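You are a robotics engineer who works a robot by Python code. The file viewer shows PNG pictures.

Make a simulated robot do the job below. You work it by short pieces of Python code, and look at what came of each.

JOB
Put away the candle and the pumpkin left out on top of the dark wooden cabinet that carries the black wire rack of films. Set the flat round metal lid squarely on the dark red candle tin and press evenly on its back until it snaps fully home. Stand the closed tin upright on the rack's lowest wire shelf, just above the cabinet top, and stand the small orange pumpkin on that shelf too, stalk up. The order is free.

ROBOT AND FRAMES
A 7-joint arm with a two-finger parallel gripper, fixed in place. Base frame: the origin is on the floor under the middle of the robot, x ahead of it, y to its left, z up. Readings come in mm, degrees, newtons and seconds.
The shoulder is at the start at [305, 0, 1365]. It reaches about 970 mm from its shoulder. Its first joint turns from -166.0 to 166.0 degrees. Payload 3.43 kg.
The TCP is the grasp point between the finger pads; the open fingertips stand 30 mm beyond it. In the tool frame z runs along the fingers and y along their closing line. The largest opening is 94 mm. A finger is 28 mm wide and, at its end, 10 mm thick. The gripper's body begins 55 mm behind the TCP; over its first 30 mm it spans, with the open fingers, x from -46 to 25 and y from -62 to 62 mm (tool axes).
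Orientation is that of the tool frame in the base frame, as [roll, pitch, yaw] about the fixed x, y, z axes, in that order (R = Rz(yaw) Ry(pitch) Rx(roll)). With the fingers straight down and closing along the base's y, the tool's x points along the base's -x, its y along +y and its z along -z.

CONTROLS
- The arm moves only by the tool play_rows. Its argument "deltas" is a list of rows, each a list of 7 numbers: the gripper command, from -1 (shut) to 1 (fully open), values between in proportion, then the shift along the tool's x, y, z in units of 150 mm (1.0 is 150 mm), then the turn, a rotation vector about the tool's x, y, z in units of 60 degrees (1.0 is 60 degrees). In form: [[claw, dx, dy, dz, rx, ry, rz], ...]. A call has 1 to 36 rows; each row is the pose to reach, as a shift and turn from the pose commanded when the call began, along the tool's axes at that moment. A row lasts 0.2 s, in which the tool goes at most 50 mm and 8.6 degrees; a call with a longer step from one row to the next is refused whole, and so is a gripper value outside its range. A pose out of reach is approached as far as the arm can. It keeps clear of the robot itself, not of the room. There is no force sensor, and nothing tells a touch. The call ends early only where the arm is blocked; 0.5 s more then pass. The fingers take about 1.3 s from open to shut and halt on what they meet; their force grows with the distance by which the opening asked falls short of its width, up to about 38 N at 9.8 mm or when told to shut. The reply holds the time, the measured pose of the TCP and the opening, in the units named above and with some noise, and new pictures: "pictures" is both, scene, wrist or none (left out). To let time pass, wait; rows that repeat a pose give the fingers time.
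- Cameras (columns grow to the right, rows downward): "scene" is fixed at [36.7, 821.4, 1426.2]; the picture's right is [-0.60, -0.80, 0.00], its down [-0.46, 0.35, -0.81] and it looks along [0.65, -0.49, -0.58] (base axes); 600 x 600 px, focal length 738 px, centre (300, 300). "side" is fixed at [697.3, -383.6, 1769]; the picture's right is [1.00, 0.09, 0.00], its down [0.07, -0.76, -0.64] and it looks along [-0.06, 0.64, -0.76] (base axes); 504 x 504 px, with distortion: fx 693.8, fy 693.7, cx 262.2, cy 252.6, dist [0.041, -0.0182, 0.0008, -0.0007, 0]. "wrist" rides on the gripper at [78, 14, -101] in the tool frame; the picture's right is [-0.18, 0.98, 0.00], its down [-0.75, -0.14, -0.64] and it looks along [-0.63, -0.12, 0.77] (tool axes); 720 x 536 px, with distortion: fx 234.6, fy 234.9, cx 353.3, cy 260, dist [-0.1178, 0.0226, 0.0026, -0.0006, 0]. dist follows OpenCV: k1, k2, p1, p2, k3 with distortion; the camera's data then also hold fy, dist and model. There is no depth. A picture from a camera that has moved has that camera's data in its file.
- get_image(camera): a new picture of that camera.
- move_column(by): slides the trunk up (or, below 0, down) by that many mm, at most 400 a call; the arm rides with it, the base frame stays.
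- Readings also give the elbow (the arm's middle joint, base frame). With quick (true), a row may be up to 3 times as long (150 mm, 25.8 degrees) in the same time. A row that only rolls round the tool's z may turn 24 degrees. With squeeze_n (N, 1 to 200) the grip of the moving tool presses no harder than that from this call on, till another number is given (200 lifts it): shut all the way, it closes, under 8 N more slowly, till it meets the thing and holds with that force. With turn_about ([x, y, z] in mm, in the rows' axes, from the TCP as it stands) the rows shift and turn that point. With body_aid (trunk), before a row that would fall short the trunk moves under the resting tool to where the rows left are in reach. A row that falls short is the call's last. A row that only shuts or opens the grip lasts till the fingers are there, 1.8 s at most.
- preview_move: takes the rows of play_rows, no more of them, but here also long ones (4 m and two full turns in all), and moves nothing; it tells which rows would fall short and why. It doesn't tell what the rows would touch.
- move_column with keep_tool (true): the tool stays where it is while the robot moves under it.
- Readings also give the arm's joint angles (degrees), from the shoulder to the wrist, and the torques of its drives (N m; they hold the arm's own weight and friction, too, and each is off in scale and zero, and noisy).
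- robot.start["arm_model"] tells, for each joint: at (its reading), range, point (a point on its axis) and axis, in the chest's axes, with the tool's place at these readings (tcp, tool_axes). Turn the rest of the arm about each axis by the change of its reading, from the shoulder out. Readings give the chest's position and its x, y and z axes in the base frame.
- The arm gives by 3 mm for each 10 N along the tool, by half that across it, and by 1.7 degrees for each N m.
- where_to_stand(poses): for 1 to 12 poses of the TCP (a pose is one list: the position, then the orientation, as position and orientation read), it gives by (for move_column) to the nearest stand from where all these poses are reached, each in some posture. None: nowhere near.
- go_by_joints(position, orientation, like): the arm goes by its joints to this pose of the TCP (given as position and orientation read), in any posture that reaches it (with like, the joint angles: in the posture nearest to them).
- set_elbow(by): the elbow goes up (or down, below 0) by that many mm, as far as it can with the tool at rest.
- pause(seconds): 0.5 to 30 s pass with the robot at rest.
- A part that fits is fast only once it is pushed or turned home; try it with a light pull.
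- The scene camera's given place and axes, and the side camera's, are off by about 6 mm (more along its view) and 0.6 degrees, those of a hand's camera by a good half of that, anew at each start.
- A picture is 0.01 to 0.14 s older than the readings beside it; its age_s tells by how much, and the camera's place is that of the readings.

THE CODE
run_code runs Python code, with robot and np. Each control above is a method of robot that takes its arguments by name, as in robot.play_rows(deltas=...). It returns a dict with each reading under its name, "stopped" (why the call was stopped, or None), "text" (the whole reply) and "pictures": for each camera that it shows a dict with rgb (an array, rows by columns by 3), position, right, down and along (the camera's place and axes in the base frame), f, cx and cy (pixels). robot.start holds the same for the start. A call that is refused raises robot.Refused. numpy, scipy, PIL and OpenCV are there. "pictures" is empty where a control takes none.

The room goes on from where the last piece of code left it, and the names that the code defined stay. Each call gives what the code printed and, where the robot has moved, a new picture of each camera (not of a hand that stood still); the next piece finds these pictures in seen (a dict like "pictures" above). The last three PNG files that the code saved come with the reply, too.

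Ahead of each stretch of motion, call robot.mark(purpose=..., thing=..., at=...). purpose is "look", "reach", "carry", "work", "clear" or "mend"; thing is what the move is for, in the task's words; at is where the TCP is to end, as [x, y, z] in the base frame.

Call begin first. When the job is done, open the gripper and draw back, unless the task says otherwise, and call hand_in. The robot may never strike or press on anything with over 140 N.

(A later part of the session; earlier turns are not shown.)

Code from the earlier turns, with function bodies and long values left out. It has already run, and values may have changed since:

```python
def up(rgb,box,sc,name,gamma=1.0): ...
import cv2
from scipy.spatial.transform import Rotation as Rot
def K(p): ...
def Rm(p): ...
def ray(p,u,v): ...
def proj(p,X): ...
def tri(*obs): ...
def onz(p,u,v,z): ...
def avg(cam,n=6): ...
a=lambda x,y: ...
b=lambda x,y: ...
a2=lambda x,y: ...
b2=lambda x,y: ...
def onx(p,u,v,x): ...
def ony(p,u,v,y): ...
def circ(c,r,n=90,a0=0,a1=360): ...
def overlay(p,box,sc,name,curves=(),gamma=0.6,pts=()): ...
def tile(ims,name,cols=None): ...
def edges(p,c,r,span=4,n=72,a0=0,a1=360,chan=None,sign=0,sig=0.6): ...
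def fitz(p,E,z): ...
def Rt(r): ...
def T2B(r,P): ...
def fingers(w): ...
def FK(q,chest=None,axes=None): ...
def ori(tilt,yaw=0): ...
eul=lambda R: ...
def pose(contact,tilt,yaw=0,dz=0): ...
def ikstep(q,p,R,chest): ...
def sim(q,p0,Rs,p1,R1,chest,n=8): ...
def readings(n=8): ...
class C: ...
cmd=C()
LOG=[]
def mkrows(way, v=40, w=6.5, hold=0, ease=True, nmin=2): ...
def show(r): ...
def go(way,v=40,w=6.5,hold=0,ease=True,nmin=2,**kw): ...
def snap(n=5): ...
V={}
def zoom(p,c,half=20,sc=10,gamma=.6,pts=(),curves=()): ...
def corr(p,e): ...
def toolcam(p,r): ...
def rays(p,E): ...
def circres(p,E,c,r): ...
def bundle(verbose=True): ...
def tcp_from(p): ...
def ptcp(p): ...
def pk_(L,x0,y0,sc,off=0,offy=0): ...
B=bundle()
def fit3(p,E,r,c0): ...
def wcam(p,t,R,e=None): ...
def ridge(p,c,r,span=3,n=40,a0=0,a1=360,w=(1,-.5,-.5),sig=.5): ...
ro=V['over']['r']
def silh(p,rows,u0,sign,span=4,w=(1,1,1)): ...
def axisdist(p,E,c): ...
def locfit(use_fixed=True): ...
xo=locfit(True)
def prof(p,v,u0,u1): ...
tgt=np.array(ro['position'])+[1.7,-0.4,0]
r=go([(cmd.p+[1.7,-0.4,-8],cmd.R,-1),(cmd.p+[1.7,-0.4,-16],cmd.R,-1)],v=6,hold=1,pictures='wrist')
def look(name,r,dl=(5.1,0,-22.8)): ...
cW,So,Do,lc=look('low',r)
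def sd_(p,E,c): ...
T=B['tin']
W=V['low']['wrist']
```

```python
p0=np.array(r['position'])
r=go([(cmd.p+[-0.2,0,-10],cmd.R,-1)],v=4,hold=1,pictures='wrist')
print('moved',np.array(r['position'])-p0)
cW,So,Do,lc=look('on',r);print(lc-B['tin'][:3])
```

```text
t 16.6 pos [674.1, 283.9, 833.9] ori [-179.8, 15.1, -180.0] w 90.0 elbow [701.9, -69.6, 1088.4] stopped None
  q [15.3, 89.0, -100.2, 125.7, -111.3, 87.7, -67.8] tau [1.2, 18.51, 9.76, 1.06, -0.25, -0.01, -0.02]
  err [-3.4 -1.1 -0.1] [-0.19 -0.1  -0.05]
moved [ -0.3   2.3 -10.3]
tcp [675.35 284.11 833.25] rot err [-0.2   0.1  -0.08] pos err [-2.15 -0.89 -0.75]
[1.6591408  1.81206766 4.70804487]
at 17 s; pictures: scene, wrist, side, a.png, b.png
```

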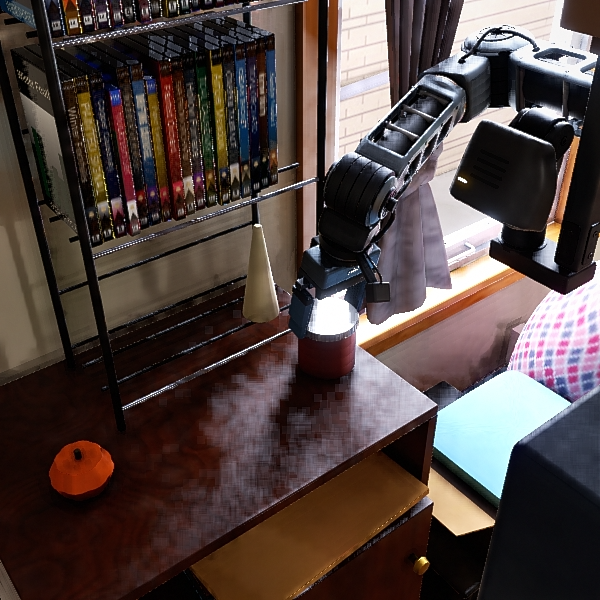

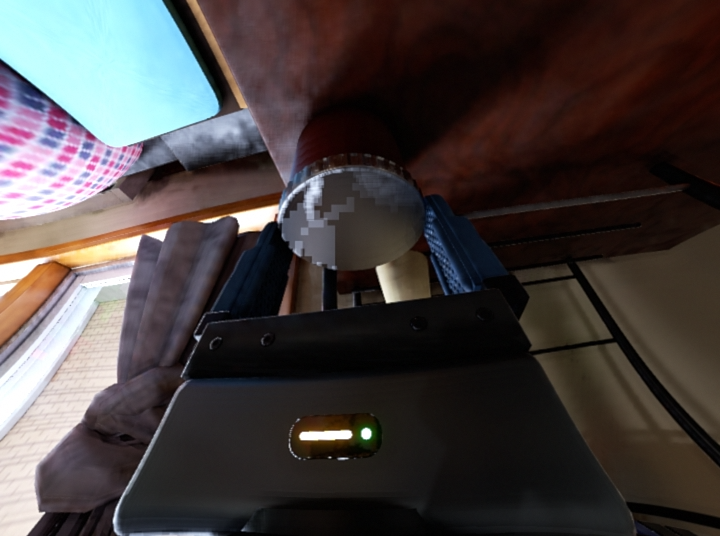

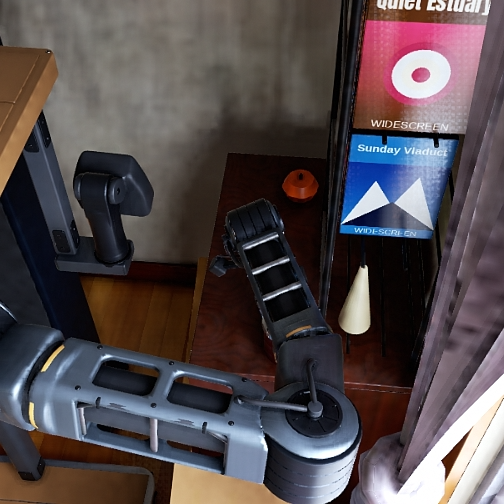

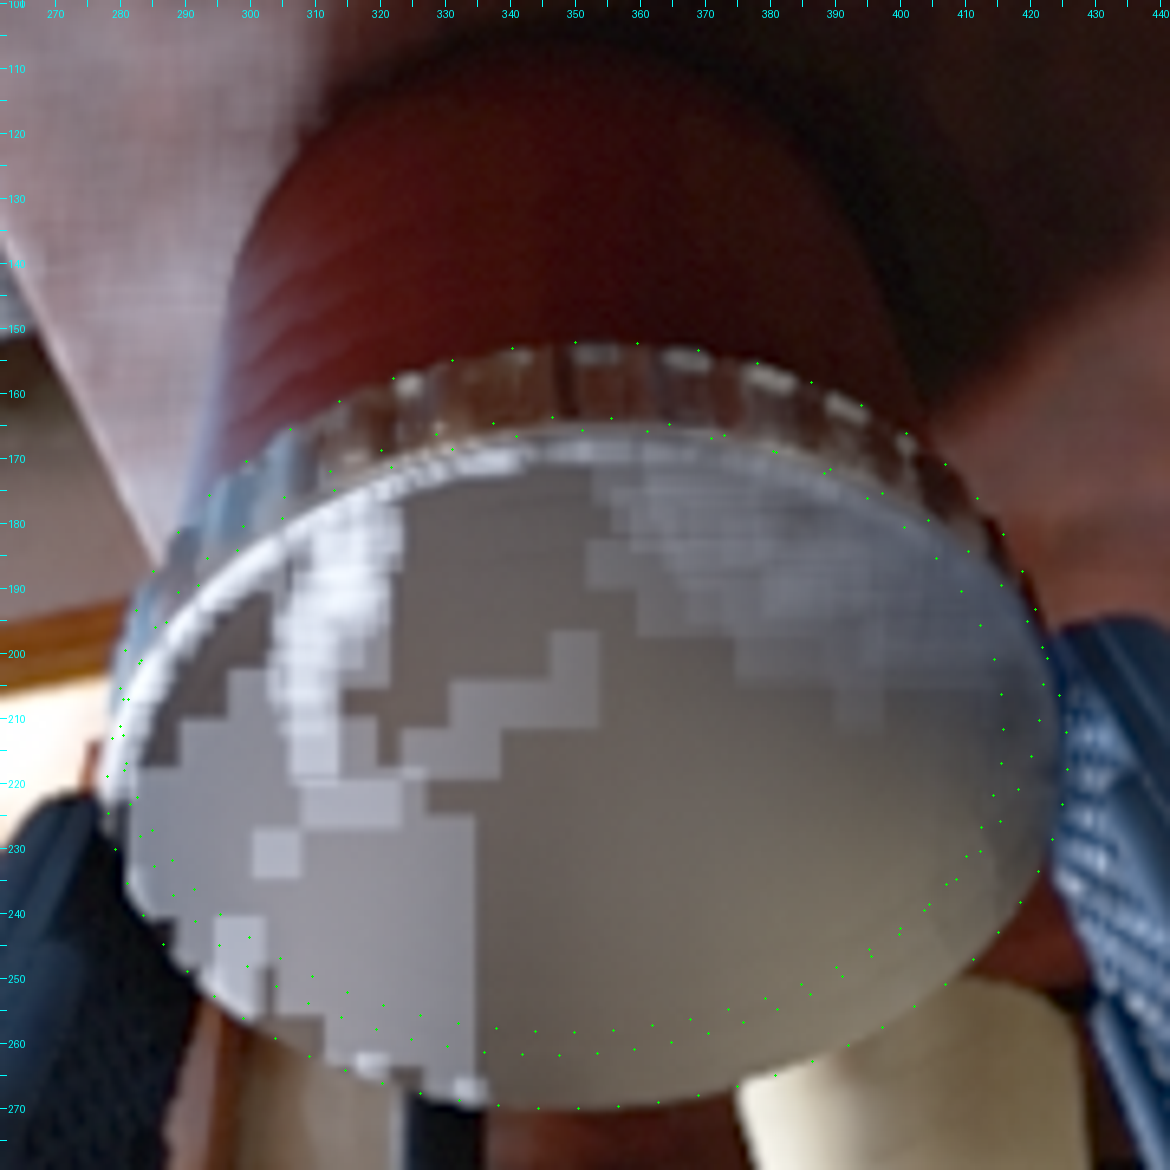

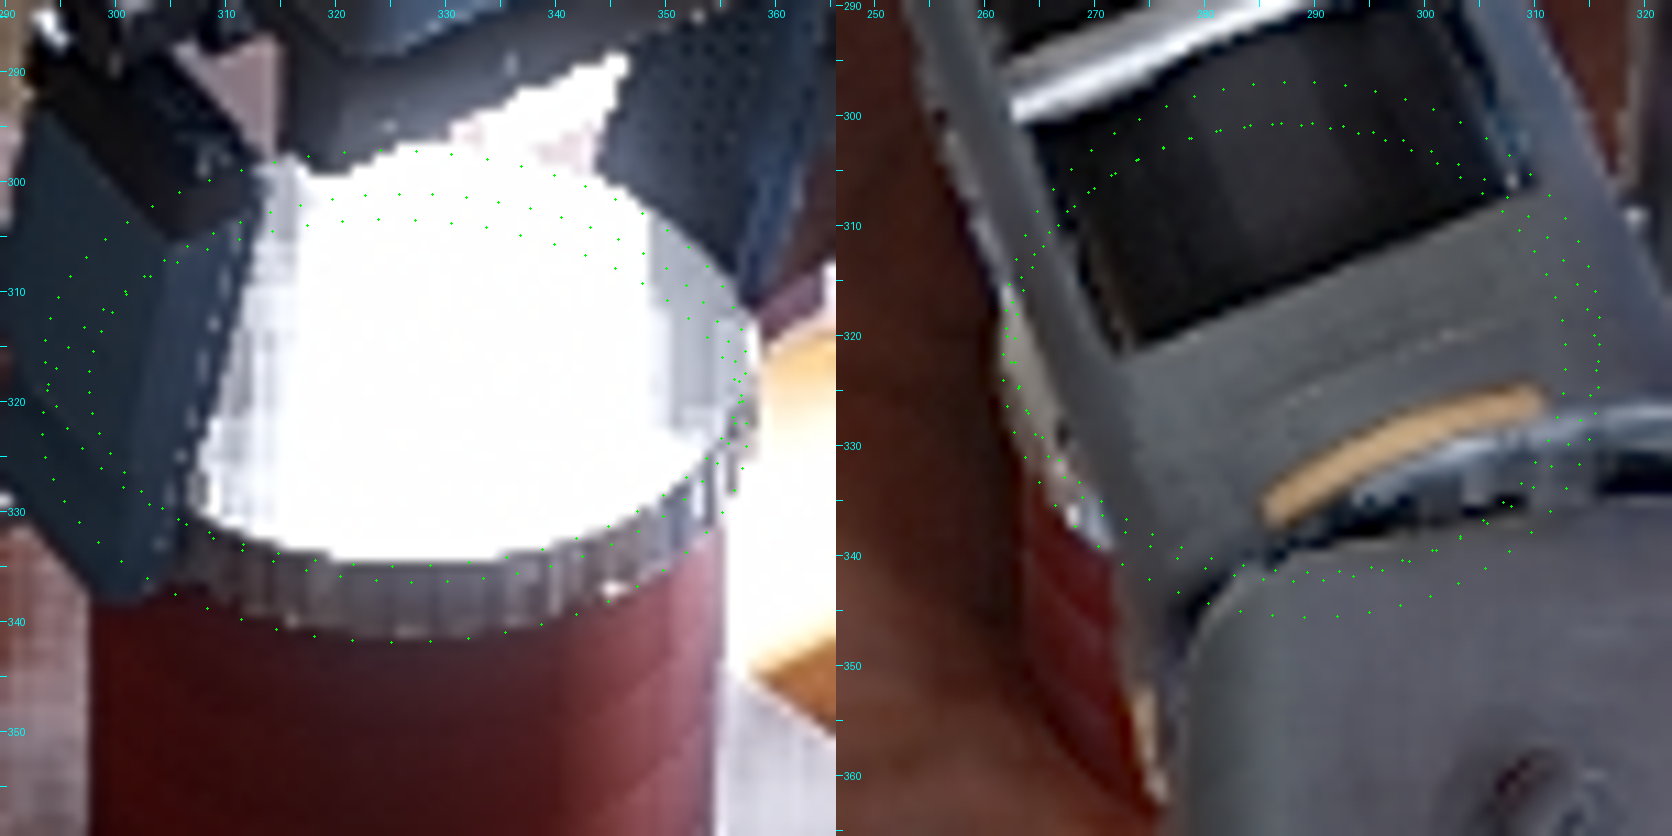

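```python
W=V['on']['wrist']
for v in (140,150,165,175): print(v);prof(W,v,int(301-(v-125)*.25)-6,int(301-(v-125)*.25)+3)
for v in (164,168): print(v);prof(W,v,399,409)
for v in (316,320,340,350): print('S',v);prof(So,v,353,362)
for v in (342,350): print('S',v);prof(So,v,295,301)
for v in (320,323,344): print('D',v);prof(Do,v,258,267)
d=V['on']['scene']['rgb']-V['over']['scene']['rgb']
print(np.abs(d[350:382,295:360]).mean())
```

```text
140
291 [118 107 122] | 292 [116 105 121] | 293 [113 102 118] | 294 [112 102 118] | 295 [115 106 121] | 296 [112 101 116] | 297 [103  90 104] | 298 [65 48 59] | 299 [51 30 39] | 
150
288 [125 111 126] | 289 [124 111 126] | 290 [125 112 128] | 291 [125 114 130] | 292 [124 114 130] | 293 [122 112 129] | 294 [117 107 124] | 295 [108  98 117] | 296 [84 73 93] | 
165
285 [123 109 122] | 286 [123 109 123] | 287 [120 107 121] | 288 [125 112 127] | 289 [123 111 126] | 290 [129 118 135] | 291 [127 121 142] | 292 [117 116 144] | 293 [103 106 139] | 
175
282 [166 161 179] | 283 [156 152 171] | 284 [151 149 169] | 285 [153 150 171] | 286 [151 149 170] | 287 [147 145 166] | 288 [145 144 166] | 289 [143 145 171] | 290 [125 133 166] | 
164
399 [13  3  1] | 400 [12  2  0] | 401 [13  2  1] | 402 [15  3  2] | 403 [15  2  1] | 404 [14  2  1] | 405 [18  6  4] | 406 [19  6  4] | 407 [22  7  5] | 408 [24  7  4] | 
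168
399 [19 10  8] | 400 [42 34 31] | 401 [51 44 40] | 402 [41 31 28] | 403 [22  8  6] | 404 [20  4  2] | 405 [26  7  5] | 406 [34 14 12] | 407 [39 18 15] | 408 [41 19 16] | 
S 316
353 [168 173 189] | 354 [155 161 177] | 355 [181 187 203] | 356 [173 179 193] | 357 [174 176 186] | 358 [255 255 255] | 359 [189 166 149] | 360 [228 193 158] | 361 [233 193 144] | 
S 320
353 [166 170 186] | 354 [155 160 176] | 355 [185 190 206] | 356 [191 195 212] | 357 [146 145 159] | 358 [158 149 151] | 359 [249 231 214] | 360 [254 231 200] | 361 [252 228 192] | 
S 340
353 [160 106 124] | 354 [161 119 138] | 355 [158 133 149] | 356 [255 255 255] | 357 [255 255 255] | 358 [255 255 255] | 359 [255 255 255] | 360 [255 254 253] | 361 [255 255 251] | 
S 350
353 [137  89 108] | 354 [124  91 113] | 355 [180 163 184] | 356 [205 197 215] | 357 [188 183 198] | 358 [188 182 197] | 359 [183 175 190] | 360 [185 177 193] | 361 [182 174 189] | 
S 342
295 [117  90  95] | 296 [127 101 107] | 297 [122  97 103] | 298 [39 13 15] | 299 [36  6  6] | 300 [39  6  6] | 
S 350
295 [125 105 115] | 296 [129 108 117] | 297 [129 107 114] | 298 [39 15 18] | 299 [33  4  4] | 300 [37  5  5] | 
D 320
258 [10  2  1] | 259 [9 2 2] | 260 [6 0 0] | 261 [15 10  7] | 262 [88 82 78] | 263 [104 100  95] | 264 [76 72 69] | 265 [22 19 18] | 266 [22 21 22] | 
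D 323
258 [13  5  3] | 259 [10  3  2] | 260 [8 1 0] | 261 [20 13 10] | 262 [66 59 54] | 263 [90 83 78] | 264 [84 80 75] | 265 [69 64 62] | 266 [30 27 27] | 
D 344
258 [16  4  2] | 259 [14  4  3] | 260 [12  4  3] | 261 [9 3 2] | 262 [10  3  2] | 263 [12  1  0] | 264 [24  6  5] | 265 [27  5  3] | 266 [31  5  4] | 
2.024198717948718
at 17 s; pictures: none, as the robot has not moved
```

```python
print('tin',sd_(cW,[(297.5,140),(294.6,150),(290.5,165),(288,175),(404.5,164),(405.5,168)],T))
print('lid',sd_(cW,[(279.4,200),(278.5,205),(277.9,209),(276.6,218),(417.2,186),(420.7,190),(422.1,194)],T))
print('scene',sd_(So,[(358.5,318),(355.35,340)],T),'side',sd_(Do,[(261.45,321),(263.4,344)],T))
# motion of the hand between the last two pictures, from the fixed cameras
def shift(a,b,box):
    A=cv2.cvtColor(a[box[1]:box[3],box[0]:box[2]].astype(np.float32),cv2.COLOR_RGB2GRAY);Bq=cv2.cvtColor(b.astype(np.float32),cv2.COLOR_RGB2GRAY)
    m=cv2.matchTemplate(Bq[box[1]-25:box[3]+25,box[0]-25:box[2]+25],A,cv2.TM_CCOEFF_NORMED);j,i=np.unravel_index(m.argmax(),m.shape)
    M=np.array([[1,0,box[0]-25+i],[0,1,box[1]-25+j]],np.float32)
    cc,M=cv2.findTransformECC(A,Bq,M,cv2.MOTION_TRANSLATION,(3,100,1e-6),None,1);return (M[:,2]-box[:2]).round(2),round(cc,3)
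print(shift(V['low']['scene']['rgb'],V['on']['scene']['rgb'],(306,245,360,280)))
print(shift(V['over']['scene']['rgb'],V['low']['scene']['rgb'],(306,238,360,273)))
X=np.array([680,310,910.]);print([(proj(So,X+d)-proj(So,X)).round(3) for d in np.eye(3)])
```

```text
tin [ 40.45  40.94  41.47  41.66 -43.04 -42.8 ]
lid [ 43.46  43.35  43.2   42.88 -45.83 -46.91 -46.87]
scene [43.93 40.93] side [-43.82 -40.21]
(array([-0.29,  7.19]), 0.923)
(array([-0.86,  8.33]), 0.871)
[array([[-0.473, -0.319]]), array([[-0.598,  0.252]]), array([[ 0.002, -0.647]])]
at 17 s; pictures: none, as the robot has not moved
```

```python
p0=np.array(r['position'])
r=go([(cmd.p+[0,-0.6,-3.5],cmd.R,-1)],v=2,hold=1,pictures='wrist')
print('moved',np.array(r['position'])-p0)
cW,So,Do,lc=look('on2',r);print(lc-B['tin'][:3])
print('hand',shift(V['on']['scene']['rgb'],V['on2']['scene']['rgb'],(306,252,360,287)))
print('lid',shift(V['on']['scene']['rgb'],V['on2']['scene']['rgb'],(312,326,350,345)))
print('lid in wrist',shift(V['on']['wrist']['rgb'],V['on2']['wrist']['rgb'],(320,150,390,175)))
```

```text
t 17.3 pos [675.7, 283.9, 830.8] ori [-179.8, 15.1, -180.0] w 90.0 elbow [705.1, -70.5, 1089.8] stopped None
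  q [15.4, 88.9, -100.5, 125.5, -111.7, 87.5, -67.9] tau [0.51, 18.76, 8.81, 0.62, -0.09, -0.02, 0.01]
  err [-1.8 -0.5  0.3] [-0.19 -0.1  -0.05]
moved [ 1.6  0.  -3.1]
tcp [675.67 282.08 830.84] rot err [-0.04  0.09 -0.06] pos err [-1.83 -2.32  0.34]
[3.2591408  1.81206766 1.60804487]
hand (array([-0.16,  1.28]), 0.916)
lid (array([-0.18,  1.01]), 0.995)
lid in wrist (array([ 0.05, -0.05]), 0.995)
at 17 s; pictures: scene, wrist, side, a.png, b.png
```

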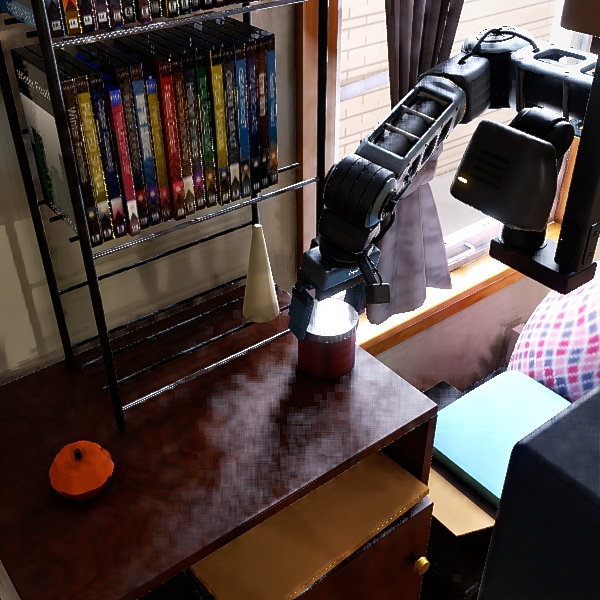

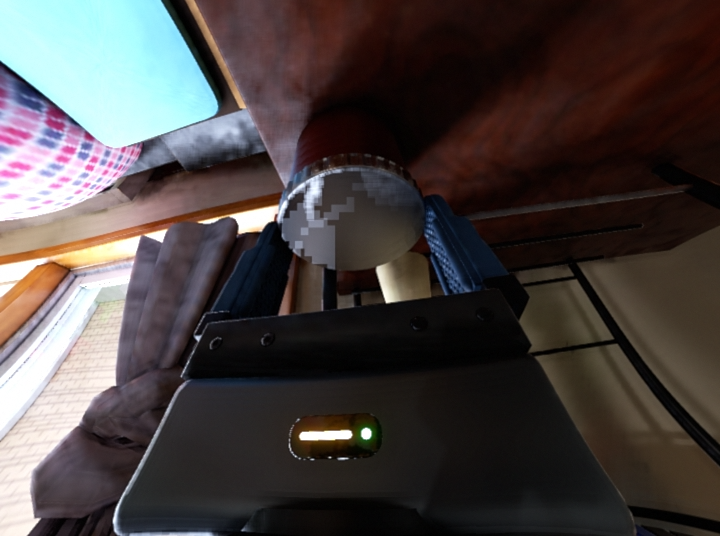

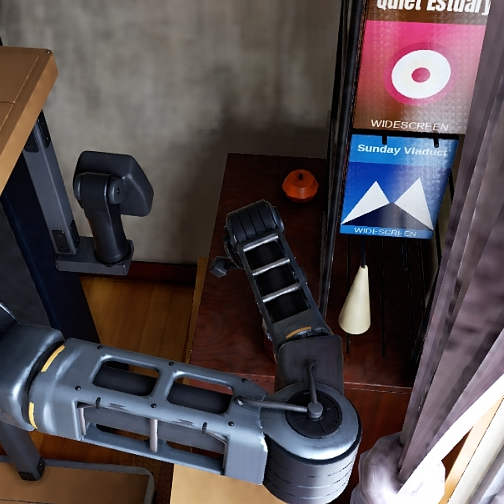

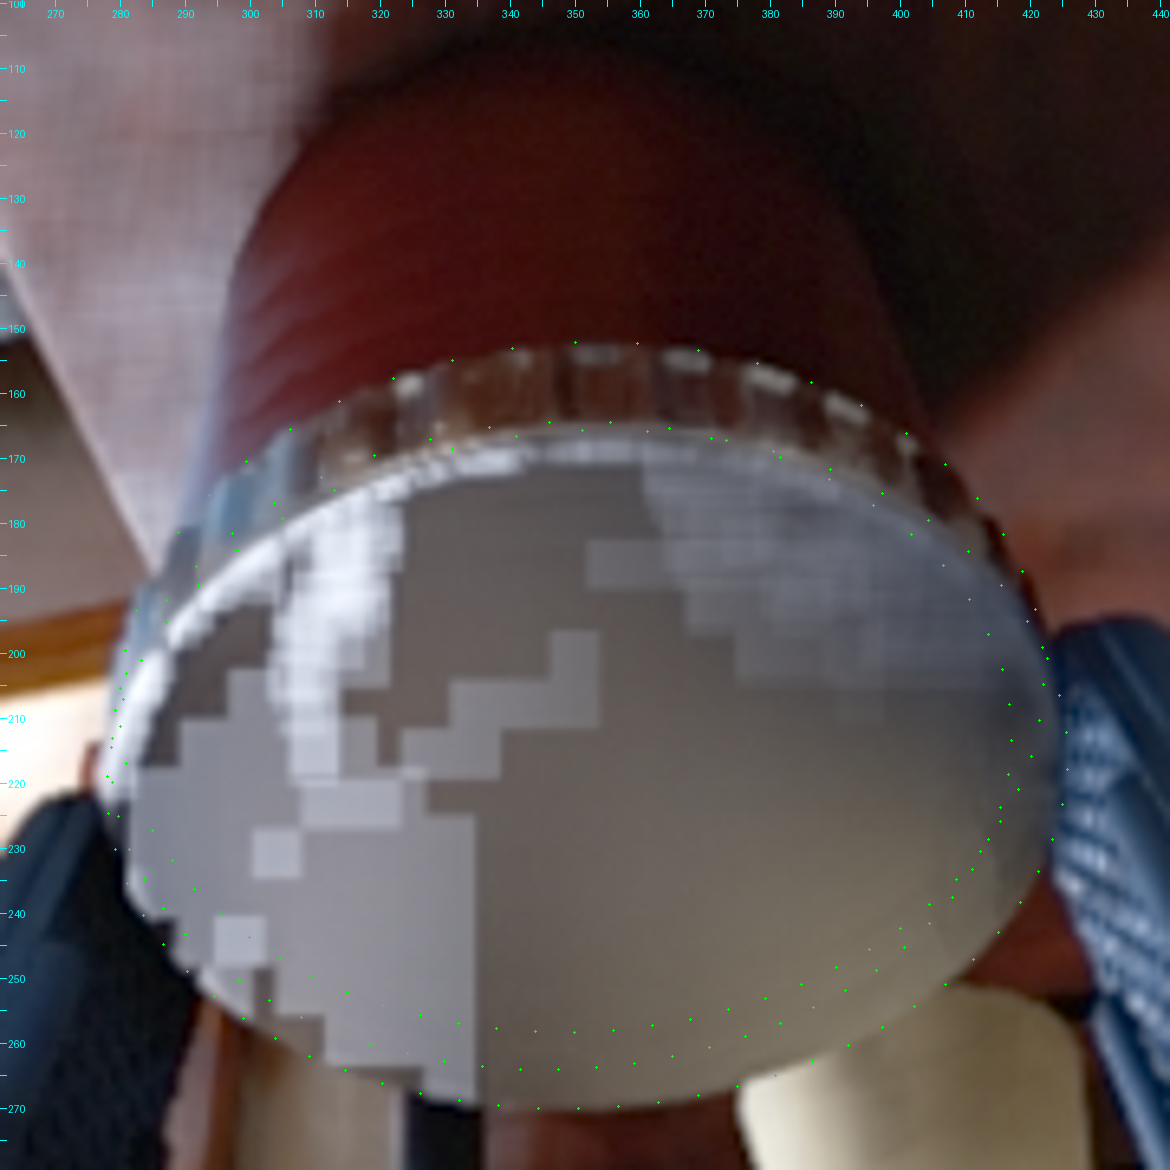

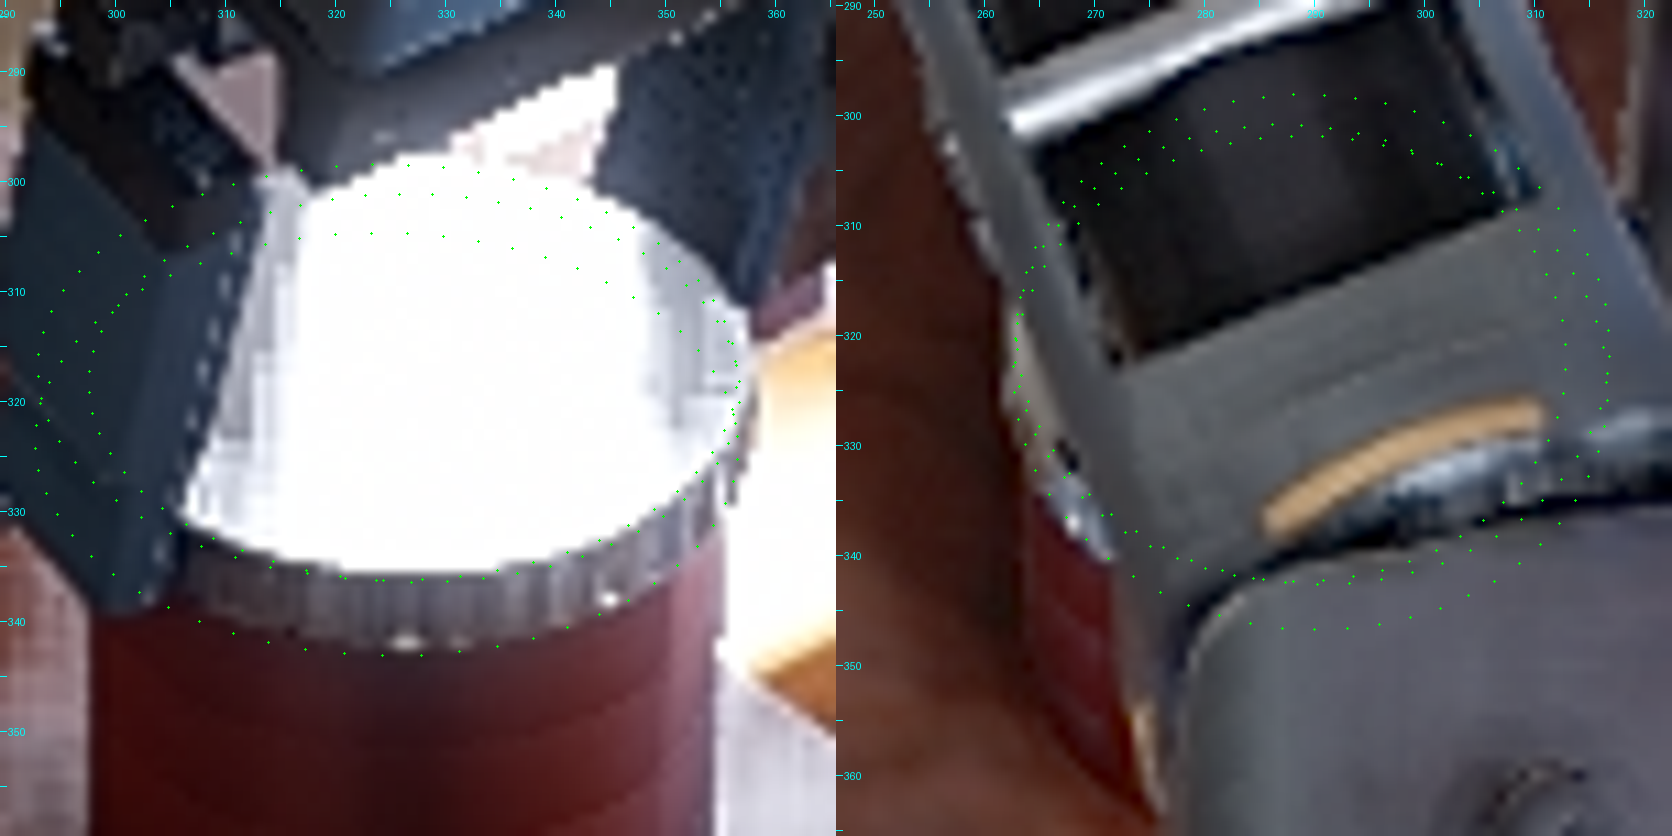

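```python
robot.mark(purpose='clear',thing='metal lid',at=[676,284,851])
pA=cmd.p.copy()
gp=2*36/94-1
rows=[[1,0,0,0,0,0,0]]
def rowto(p,R,g): return [float(g),*[float(x) for x in cmd.R.T@(np.array(p)-cmd.p)/150],*[float(x) for x in np.degrees(Rot.from_matrix(cmd.R.T@R).as_rotvec())/60]]
def play(L,**kw):
    r=robot.play_rows(deltas=[rowto(*x) for x in L],**kw)
    cmd.p=np.array(L[-1][0],float);cmd.R=L[-1][1];cmd.g=L[-1][2];LOG.append(r);show(r);return r
R15=cmd.R
L=[(pA,R15,1),(pA+[0,0,4],R15,1),(pA+[0,0,12],R15,1),(pA+[2,0,20],R15,1),(pA+[5,0,22],R15,.6),(pA+[8,0,22],R15,.2),(pA+[10,0,21],R15,gp),(pA+[10,0,20],R15,gp)]
r=play(L,pictures='wrist')
V['free']=dict(snap(8),r=r)
So=corr(V['free']['scene'],B['S']);W=V['free']['wrist']
t=np.array(r['position'])+xo[:3];cW=wcam(W,t,Rt(r));ptcp(W)
lc=B['tin'][:3]+[.8,.3,3.3];cv=[circ(lc,44.7,60),circ(lc-[0,0,11.5],45.2,60)]
zoom(cW,(352,190),90,6.5,curves=cv).save('a.png');zoom(So,(328,325),40,12,gamma=.8,curves=cv).save('b.png')
print('lid',shift(V['on2']['scene']['rgb'],V['free']['scene']['rgb'],(312,326,350,345)))
```

```text
t 20.0 pos [685.7, 282.9, 851.4] ori [-179.8, 15.0, -180.0] w 73.5 elbow [702.1, -72.6, 1101.4] stopped None
  q [15.8, 90.6, -98.3, 124.7, -108.9, 87.7, -69.6] tau [0.47, 19.53, 10.19, 1.06, -0.14, 0.04, 0.02]
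  err [-1.8 -1.5  0.9] [-0.19  0.   -0.05]
tcp [685.91 283.06 849.13] rot err [-0.    0.02 -0.1 ] pos err [-1.59 -1.34 -1.37]
lid (array([-0.36,  0.03]), 0.974)
at 21 s; pictures: scene, wrist, side, a.png, b.png
```

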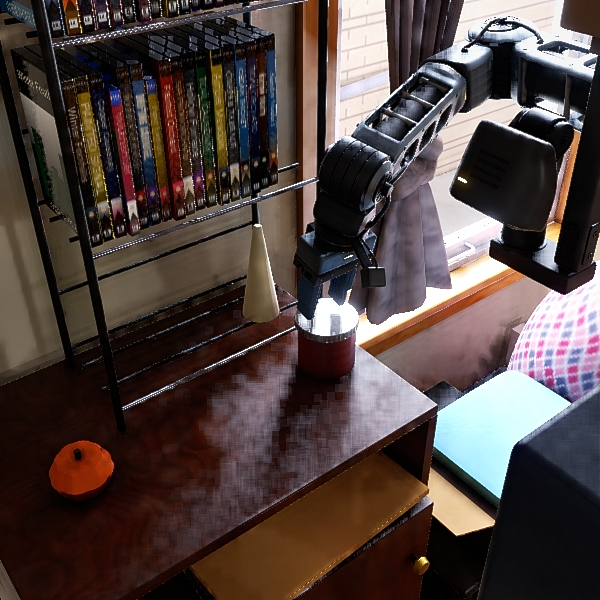

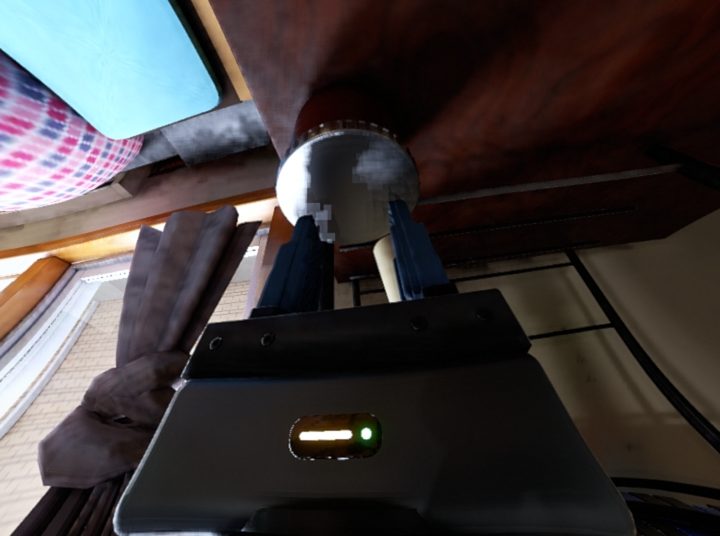

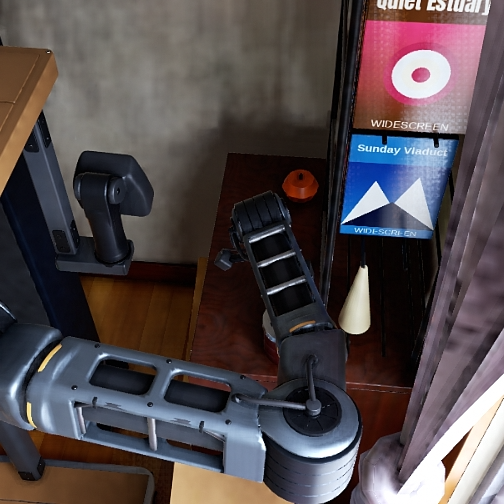

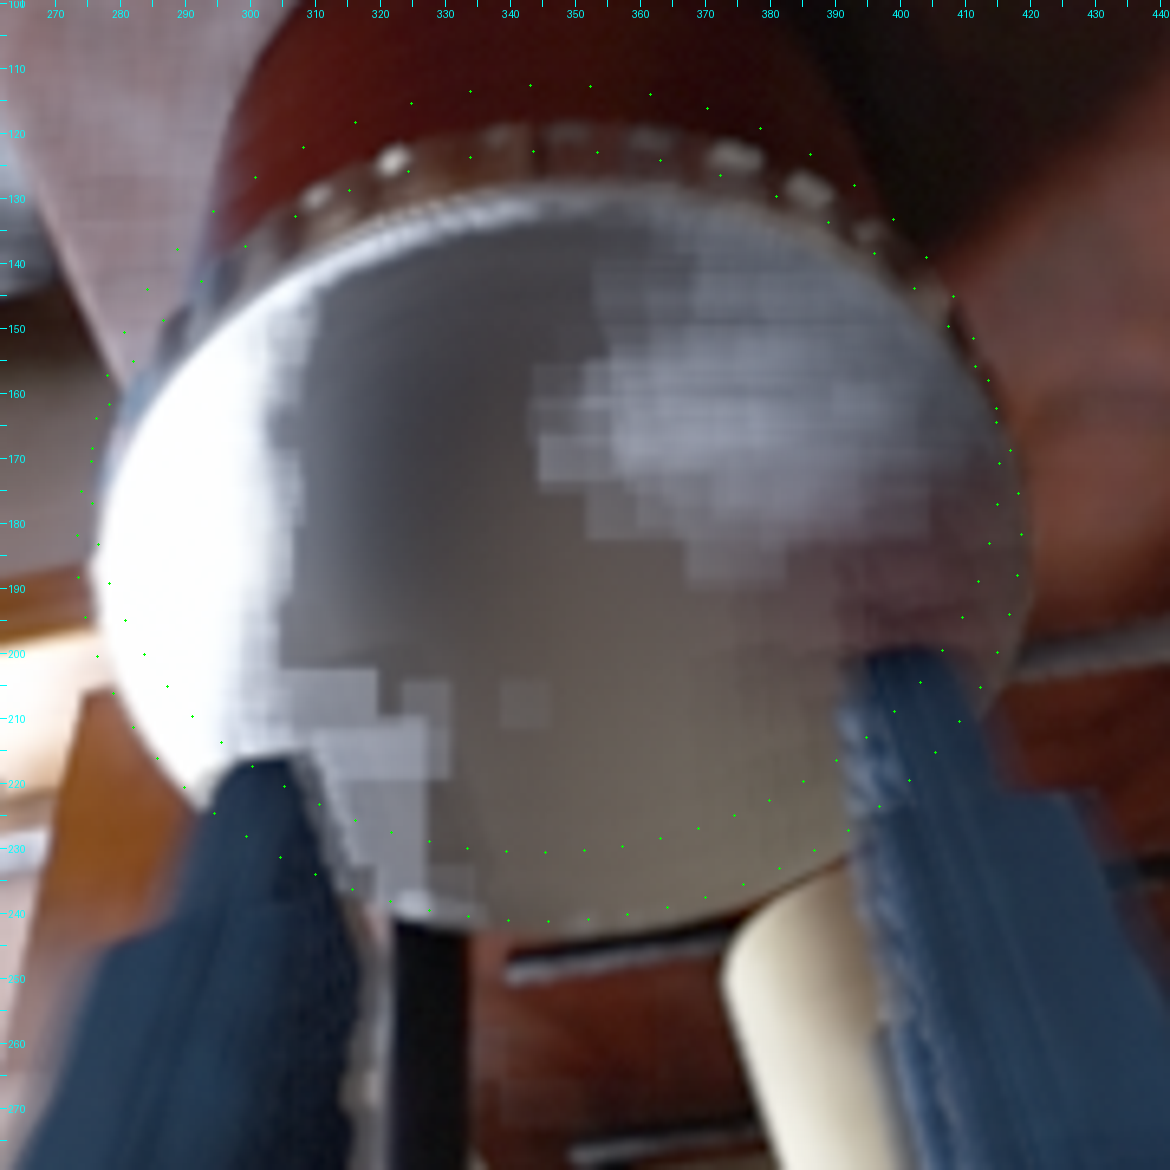

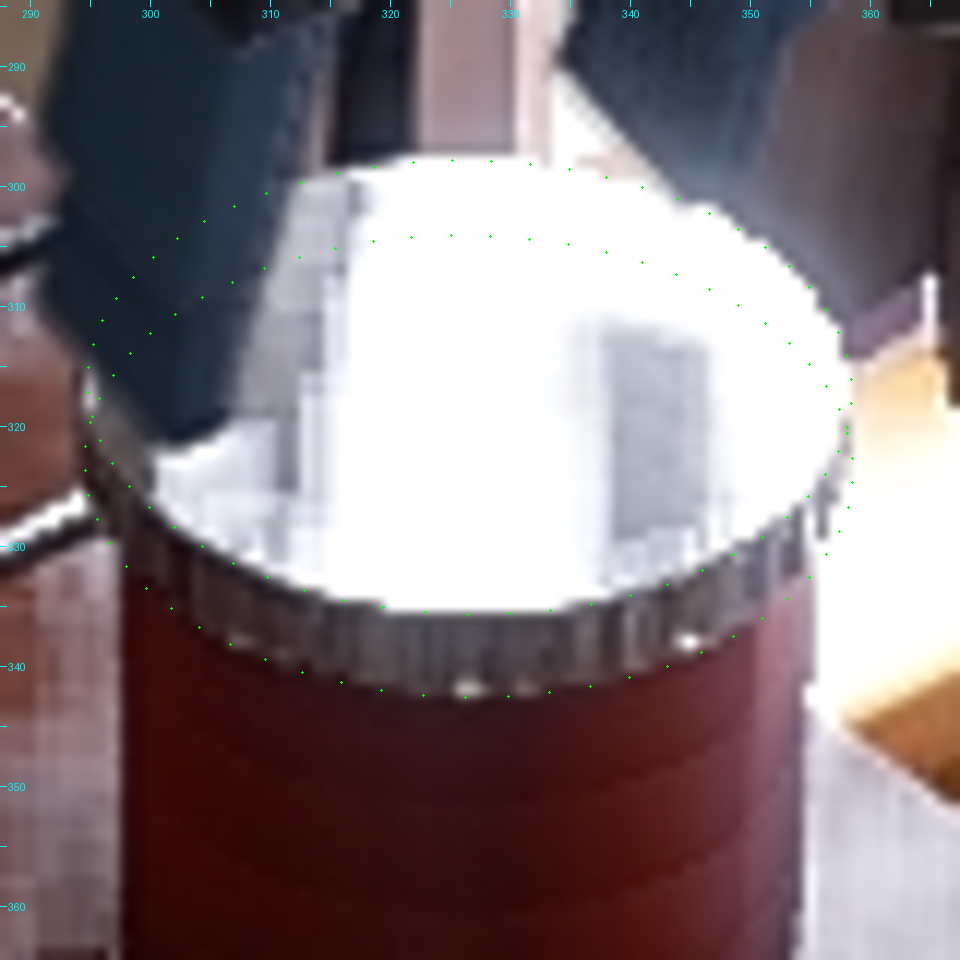

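```python
V['free']=dict(snap(8),r=r);W=V['free']['wrist']
def relfit(W,R,c0,r_=44.7,a0=0,a1=360,name=None):
    c=wcam(W,[0,0,0],R);x=np.array(c0,float)
    for sp in (5,2.5):
        E=edges(c,x,r_,sp,60,a0,a1);x,m=fit3(c,E,r_,x)
    if name: zoom(c,proj(c,x)[0],90,6,pts=E,curves=[circ(x,r_,60)]).save(name)
    print('lid centre from TCP',x,m);return x
x=relfit(W,Rt(r),[-3,0,-42],name='a.png')
print('fingertip corner from TCP',(Rt(r)@[13.4,0,30]).round(1))
```

```text
lid centre from TCP [ -5.26   0.62 -40.78] 0.46
fingertip corner from TCP [ -5.2  -0.1 -32.4]
at 21 s; pictures: a.png
```

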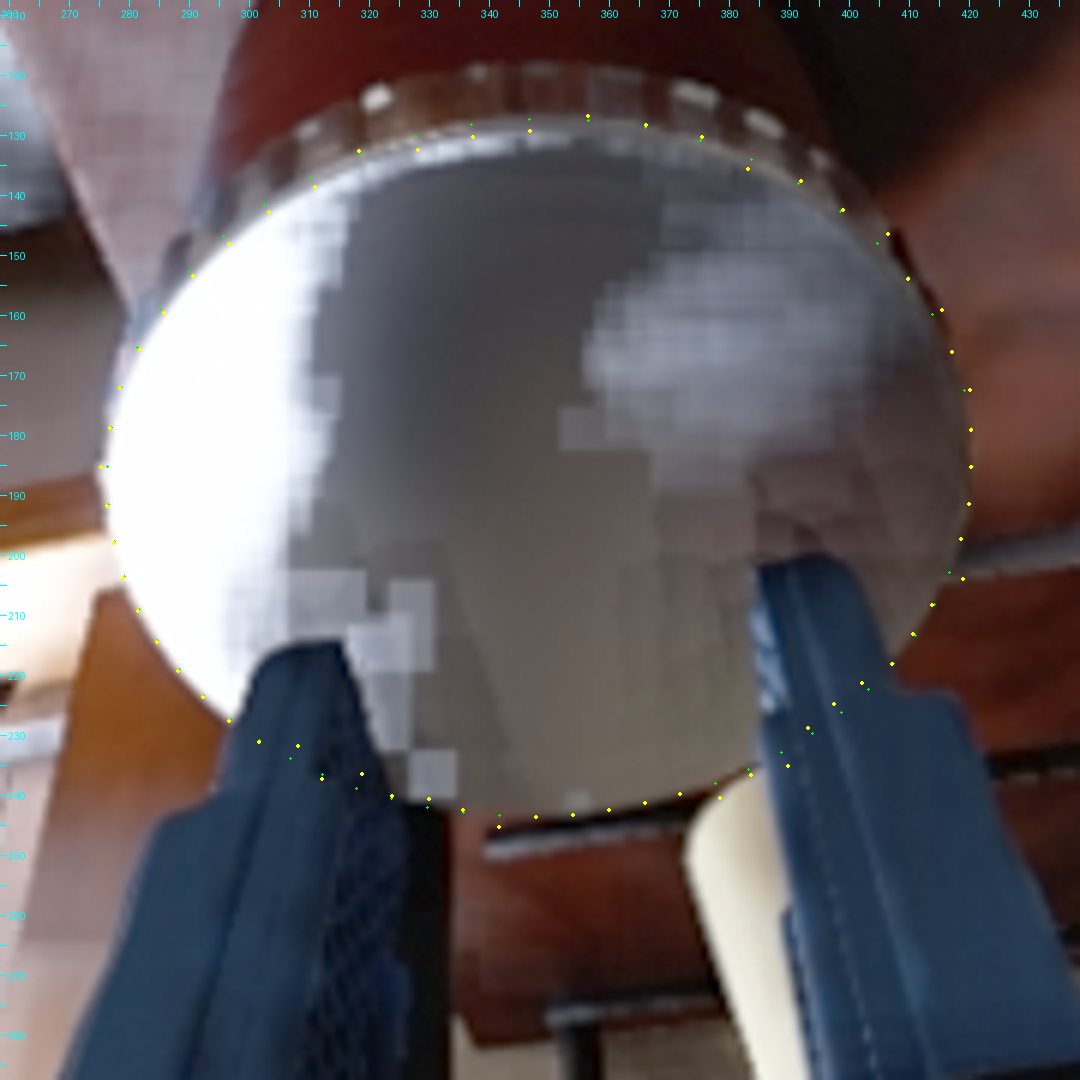

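```python
robot.mark(purpose='work',thing='press the metal lid home',at=[686,283,840])
pB=cmd.p.copy()
L=[(pB+[dx,0.3,-dz],R15,gp) for dx,dz in [(0,3),(0,6),(0,9),(.4,12),(.8,15),(1.1,18),(1.4,21),(1.5,22),(1.5,22)]]
r=play(L,pictures='wrist')
V['press']=dict(snap(8),r=r)
So=corr(V['press']['scene'],B['S']);W=V['press']['wrist'];ptcp(W)
print('lid',shift(V['free']['scene']['rgb'],V['press']['scene']['rgb'],(312,328,350,346)))
print('hand',shift(V['free']['scene']['rgb'],V['press']['scene']['rgb'],(304,238,358,270)))
x=relfit(W,Rt(r),[-5,0,-33],name='a.png')
tile([zoom(V['free']['scene'],(328,335),40,10,gamma=.7),zoom(So,(328,335),40,10,gamma=.7)],'b.png')
```

```text
t 23.2 pos [685.6, 283.6, 843.3] ori [-179.9, 14.8, -179.9] w 35.9 elbow [705.9, -72.0, 1096.4] stopped None
  q [15.7, 90.0, -99.3, 124.1, -109.7, 87.0, -69.8] tau [0.79, 9.15, -4.23, -1.69, 0.54, -1.34, -0.07]
  err [-3.4 -1.1 14.8] [-0.1   0.2   0.07]
tcp [686.07 284.84 842.06] rot err [-0.08  0.31 -0.05] pos err [-2.93  0.14 13.56]
lid (array([-0.27,  0.07]), 0.987)
hand (array([-0.89,  4.48]), 0.878)
lid centre from TCP [ -5.38  -0.25 -34.  ] 0.54
at 23 s; pictures: scene, wrist, side, a.png, b.png
```

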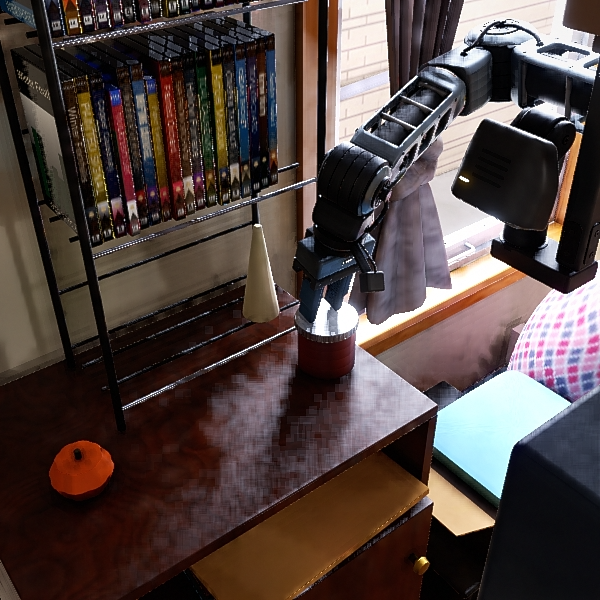

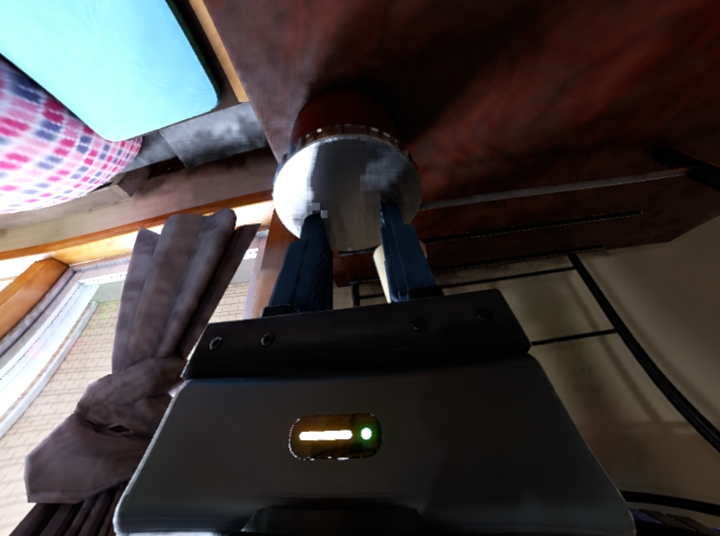

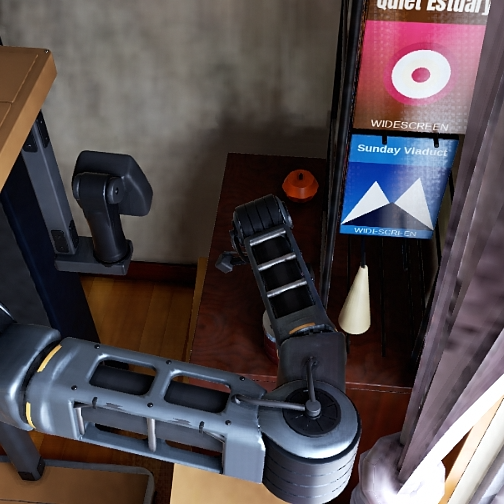

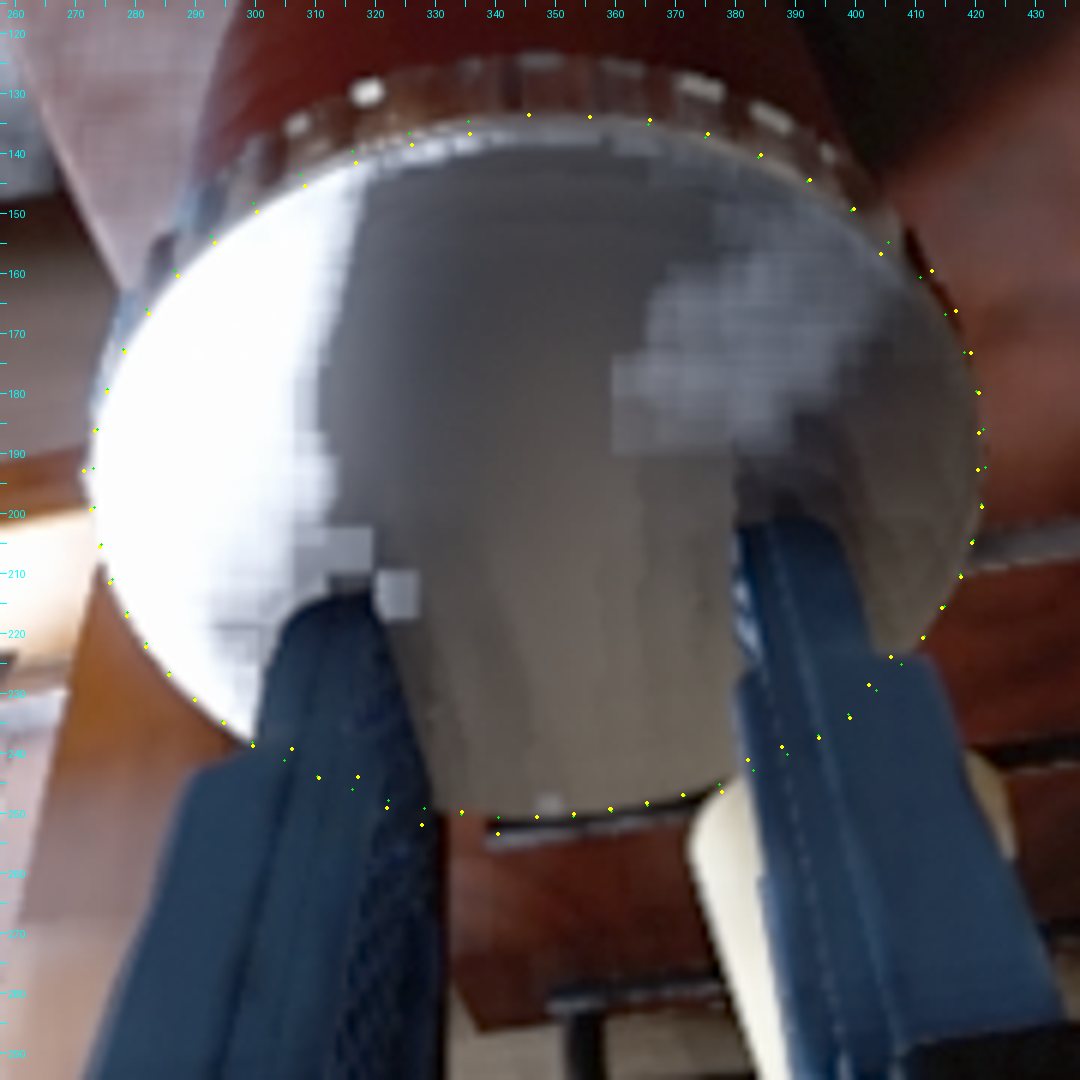

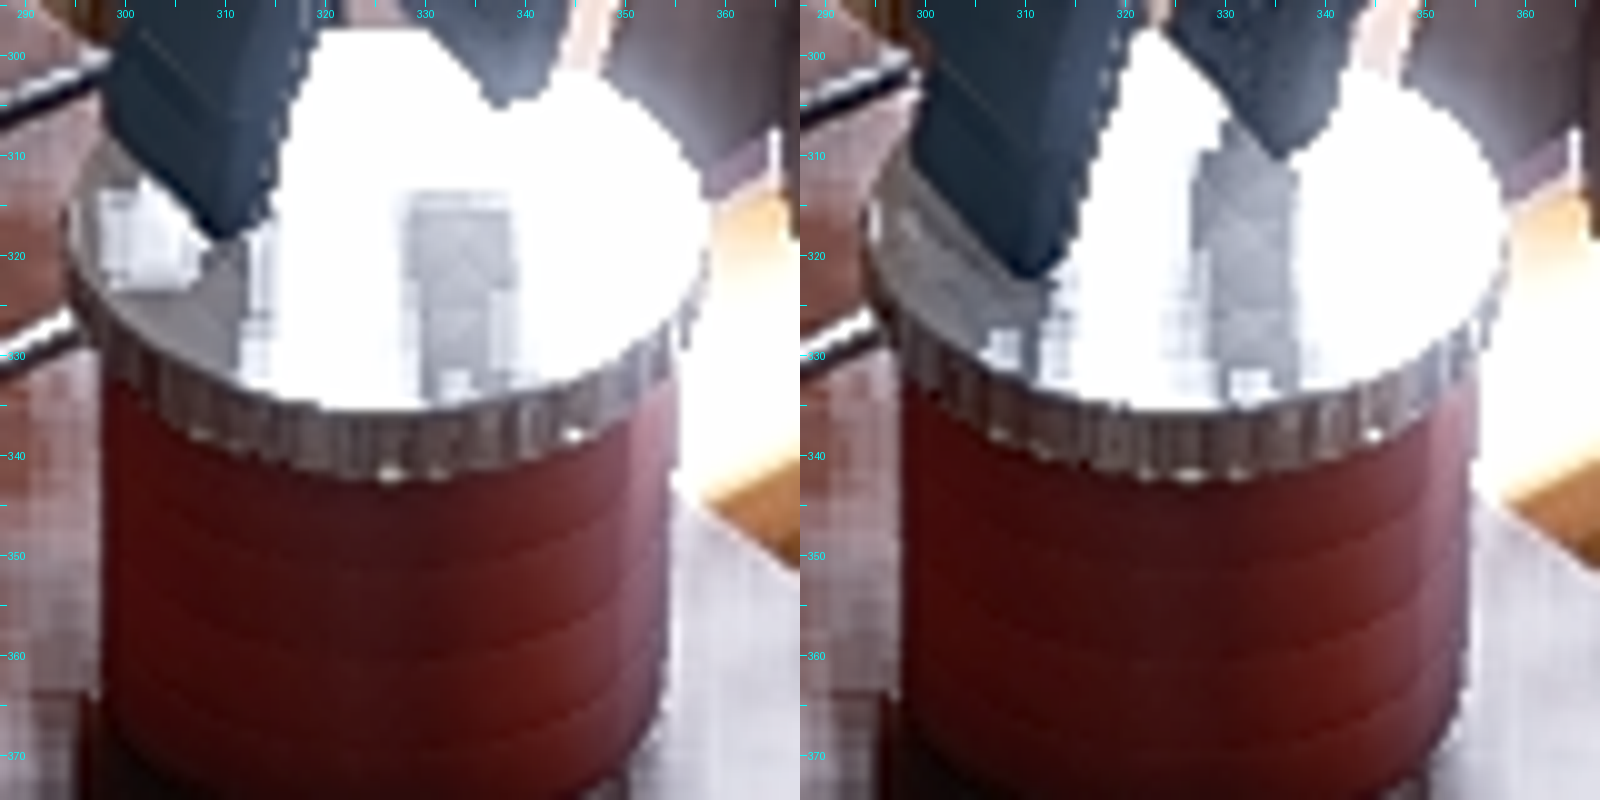

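```python
L=[(pB+[dx,0.3,-dz],R15,gp) for dx,dz in [(1.9,24.5),(2.2,27),(2.5,29.5),(2.7,31),(2.7,31)]]
r=play(L,pictures='wrist');print(r['text'][-300:])
V['press2']=dict(snap(8),r=r)
So=corr(V['press2']['scene'],B['S']);W=V['press2']['wrist'];ptcp(W)
print('lid',shift(V['free']['scene']['rgb'],V['press2']['scene']['rgb'],(312,328,350,346)))
print('hand',shift(V['press']['scene']['rgb'],V['press2']['scene']['rgb'],(304,243,358,275)))
print('tin in wrist',shift(V['press']['wrist']['rgb'],W['rgb'],(285,90,400,118)))
print('table in wrist',shift(V['press']['wrist']['rgb'],W['rgb'],(420,190,560,260)))
tile([zoom(V['press']['wrist'],(346,150),80,5,gamma=.5),zoom(W,(346,150),80,5,gamma=.5)],'a.png')
tile([zoom(V['free']['scene'],(328,340),40,10,gamma=.7),zoom(So,(328,340),40,10,gamma=.7)],'b.png')
```

```text
t 24.3 pos [685.9, 283.7, 843.1] ori [-179.9, 14.4, -180.0] w 35.9 elbow [704.1, -71.6, 1097.1] stopped None
  q [15.6, 89.9, -99.3, 123.8, -109.5, 86.9, -70.2] tau [-0.01, 4.1, -11.22, -3.31, 0.42, -2.03, 0.02]
  err [-4.3 -1.  23.6] [-0.1   0.6  -0.03]
[-0.01, 4.1, -11.22, -3.31, 0.42, -2.03, 0.02]
elbow: [704.1, -71.6, 1097.1]
joints allow a turn about the tool's z of: [260.0, -110.0]
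trunk travel left (down, up): [-219.0, 271.0]
chest position: [312.7, 6.5, 1103.4]
chest axes: [[1.0, -0.0001, -0.0063], [0.0, 1.0, -0.0075], [0.0063, 0.0075, 1.0]]
tcp [686.08 284.45 842.26] rot err [-0.07  0.53  0.  ] pos err [-4.12 -0.25 22.76]
lid (array([-0.38,  0.1 ]), 0.985)
hand (array([-0.44, -0.19]), 0.934)
tin in wrist (array([0.13, 0.6 ]), 0.998)
table in wrist (array([-0.14,  0.57]), 0.969)
at 24 s; pictures: scene, wrist, side, a.png, b.png
```

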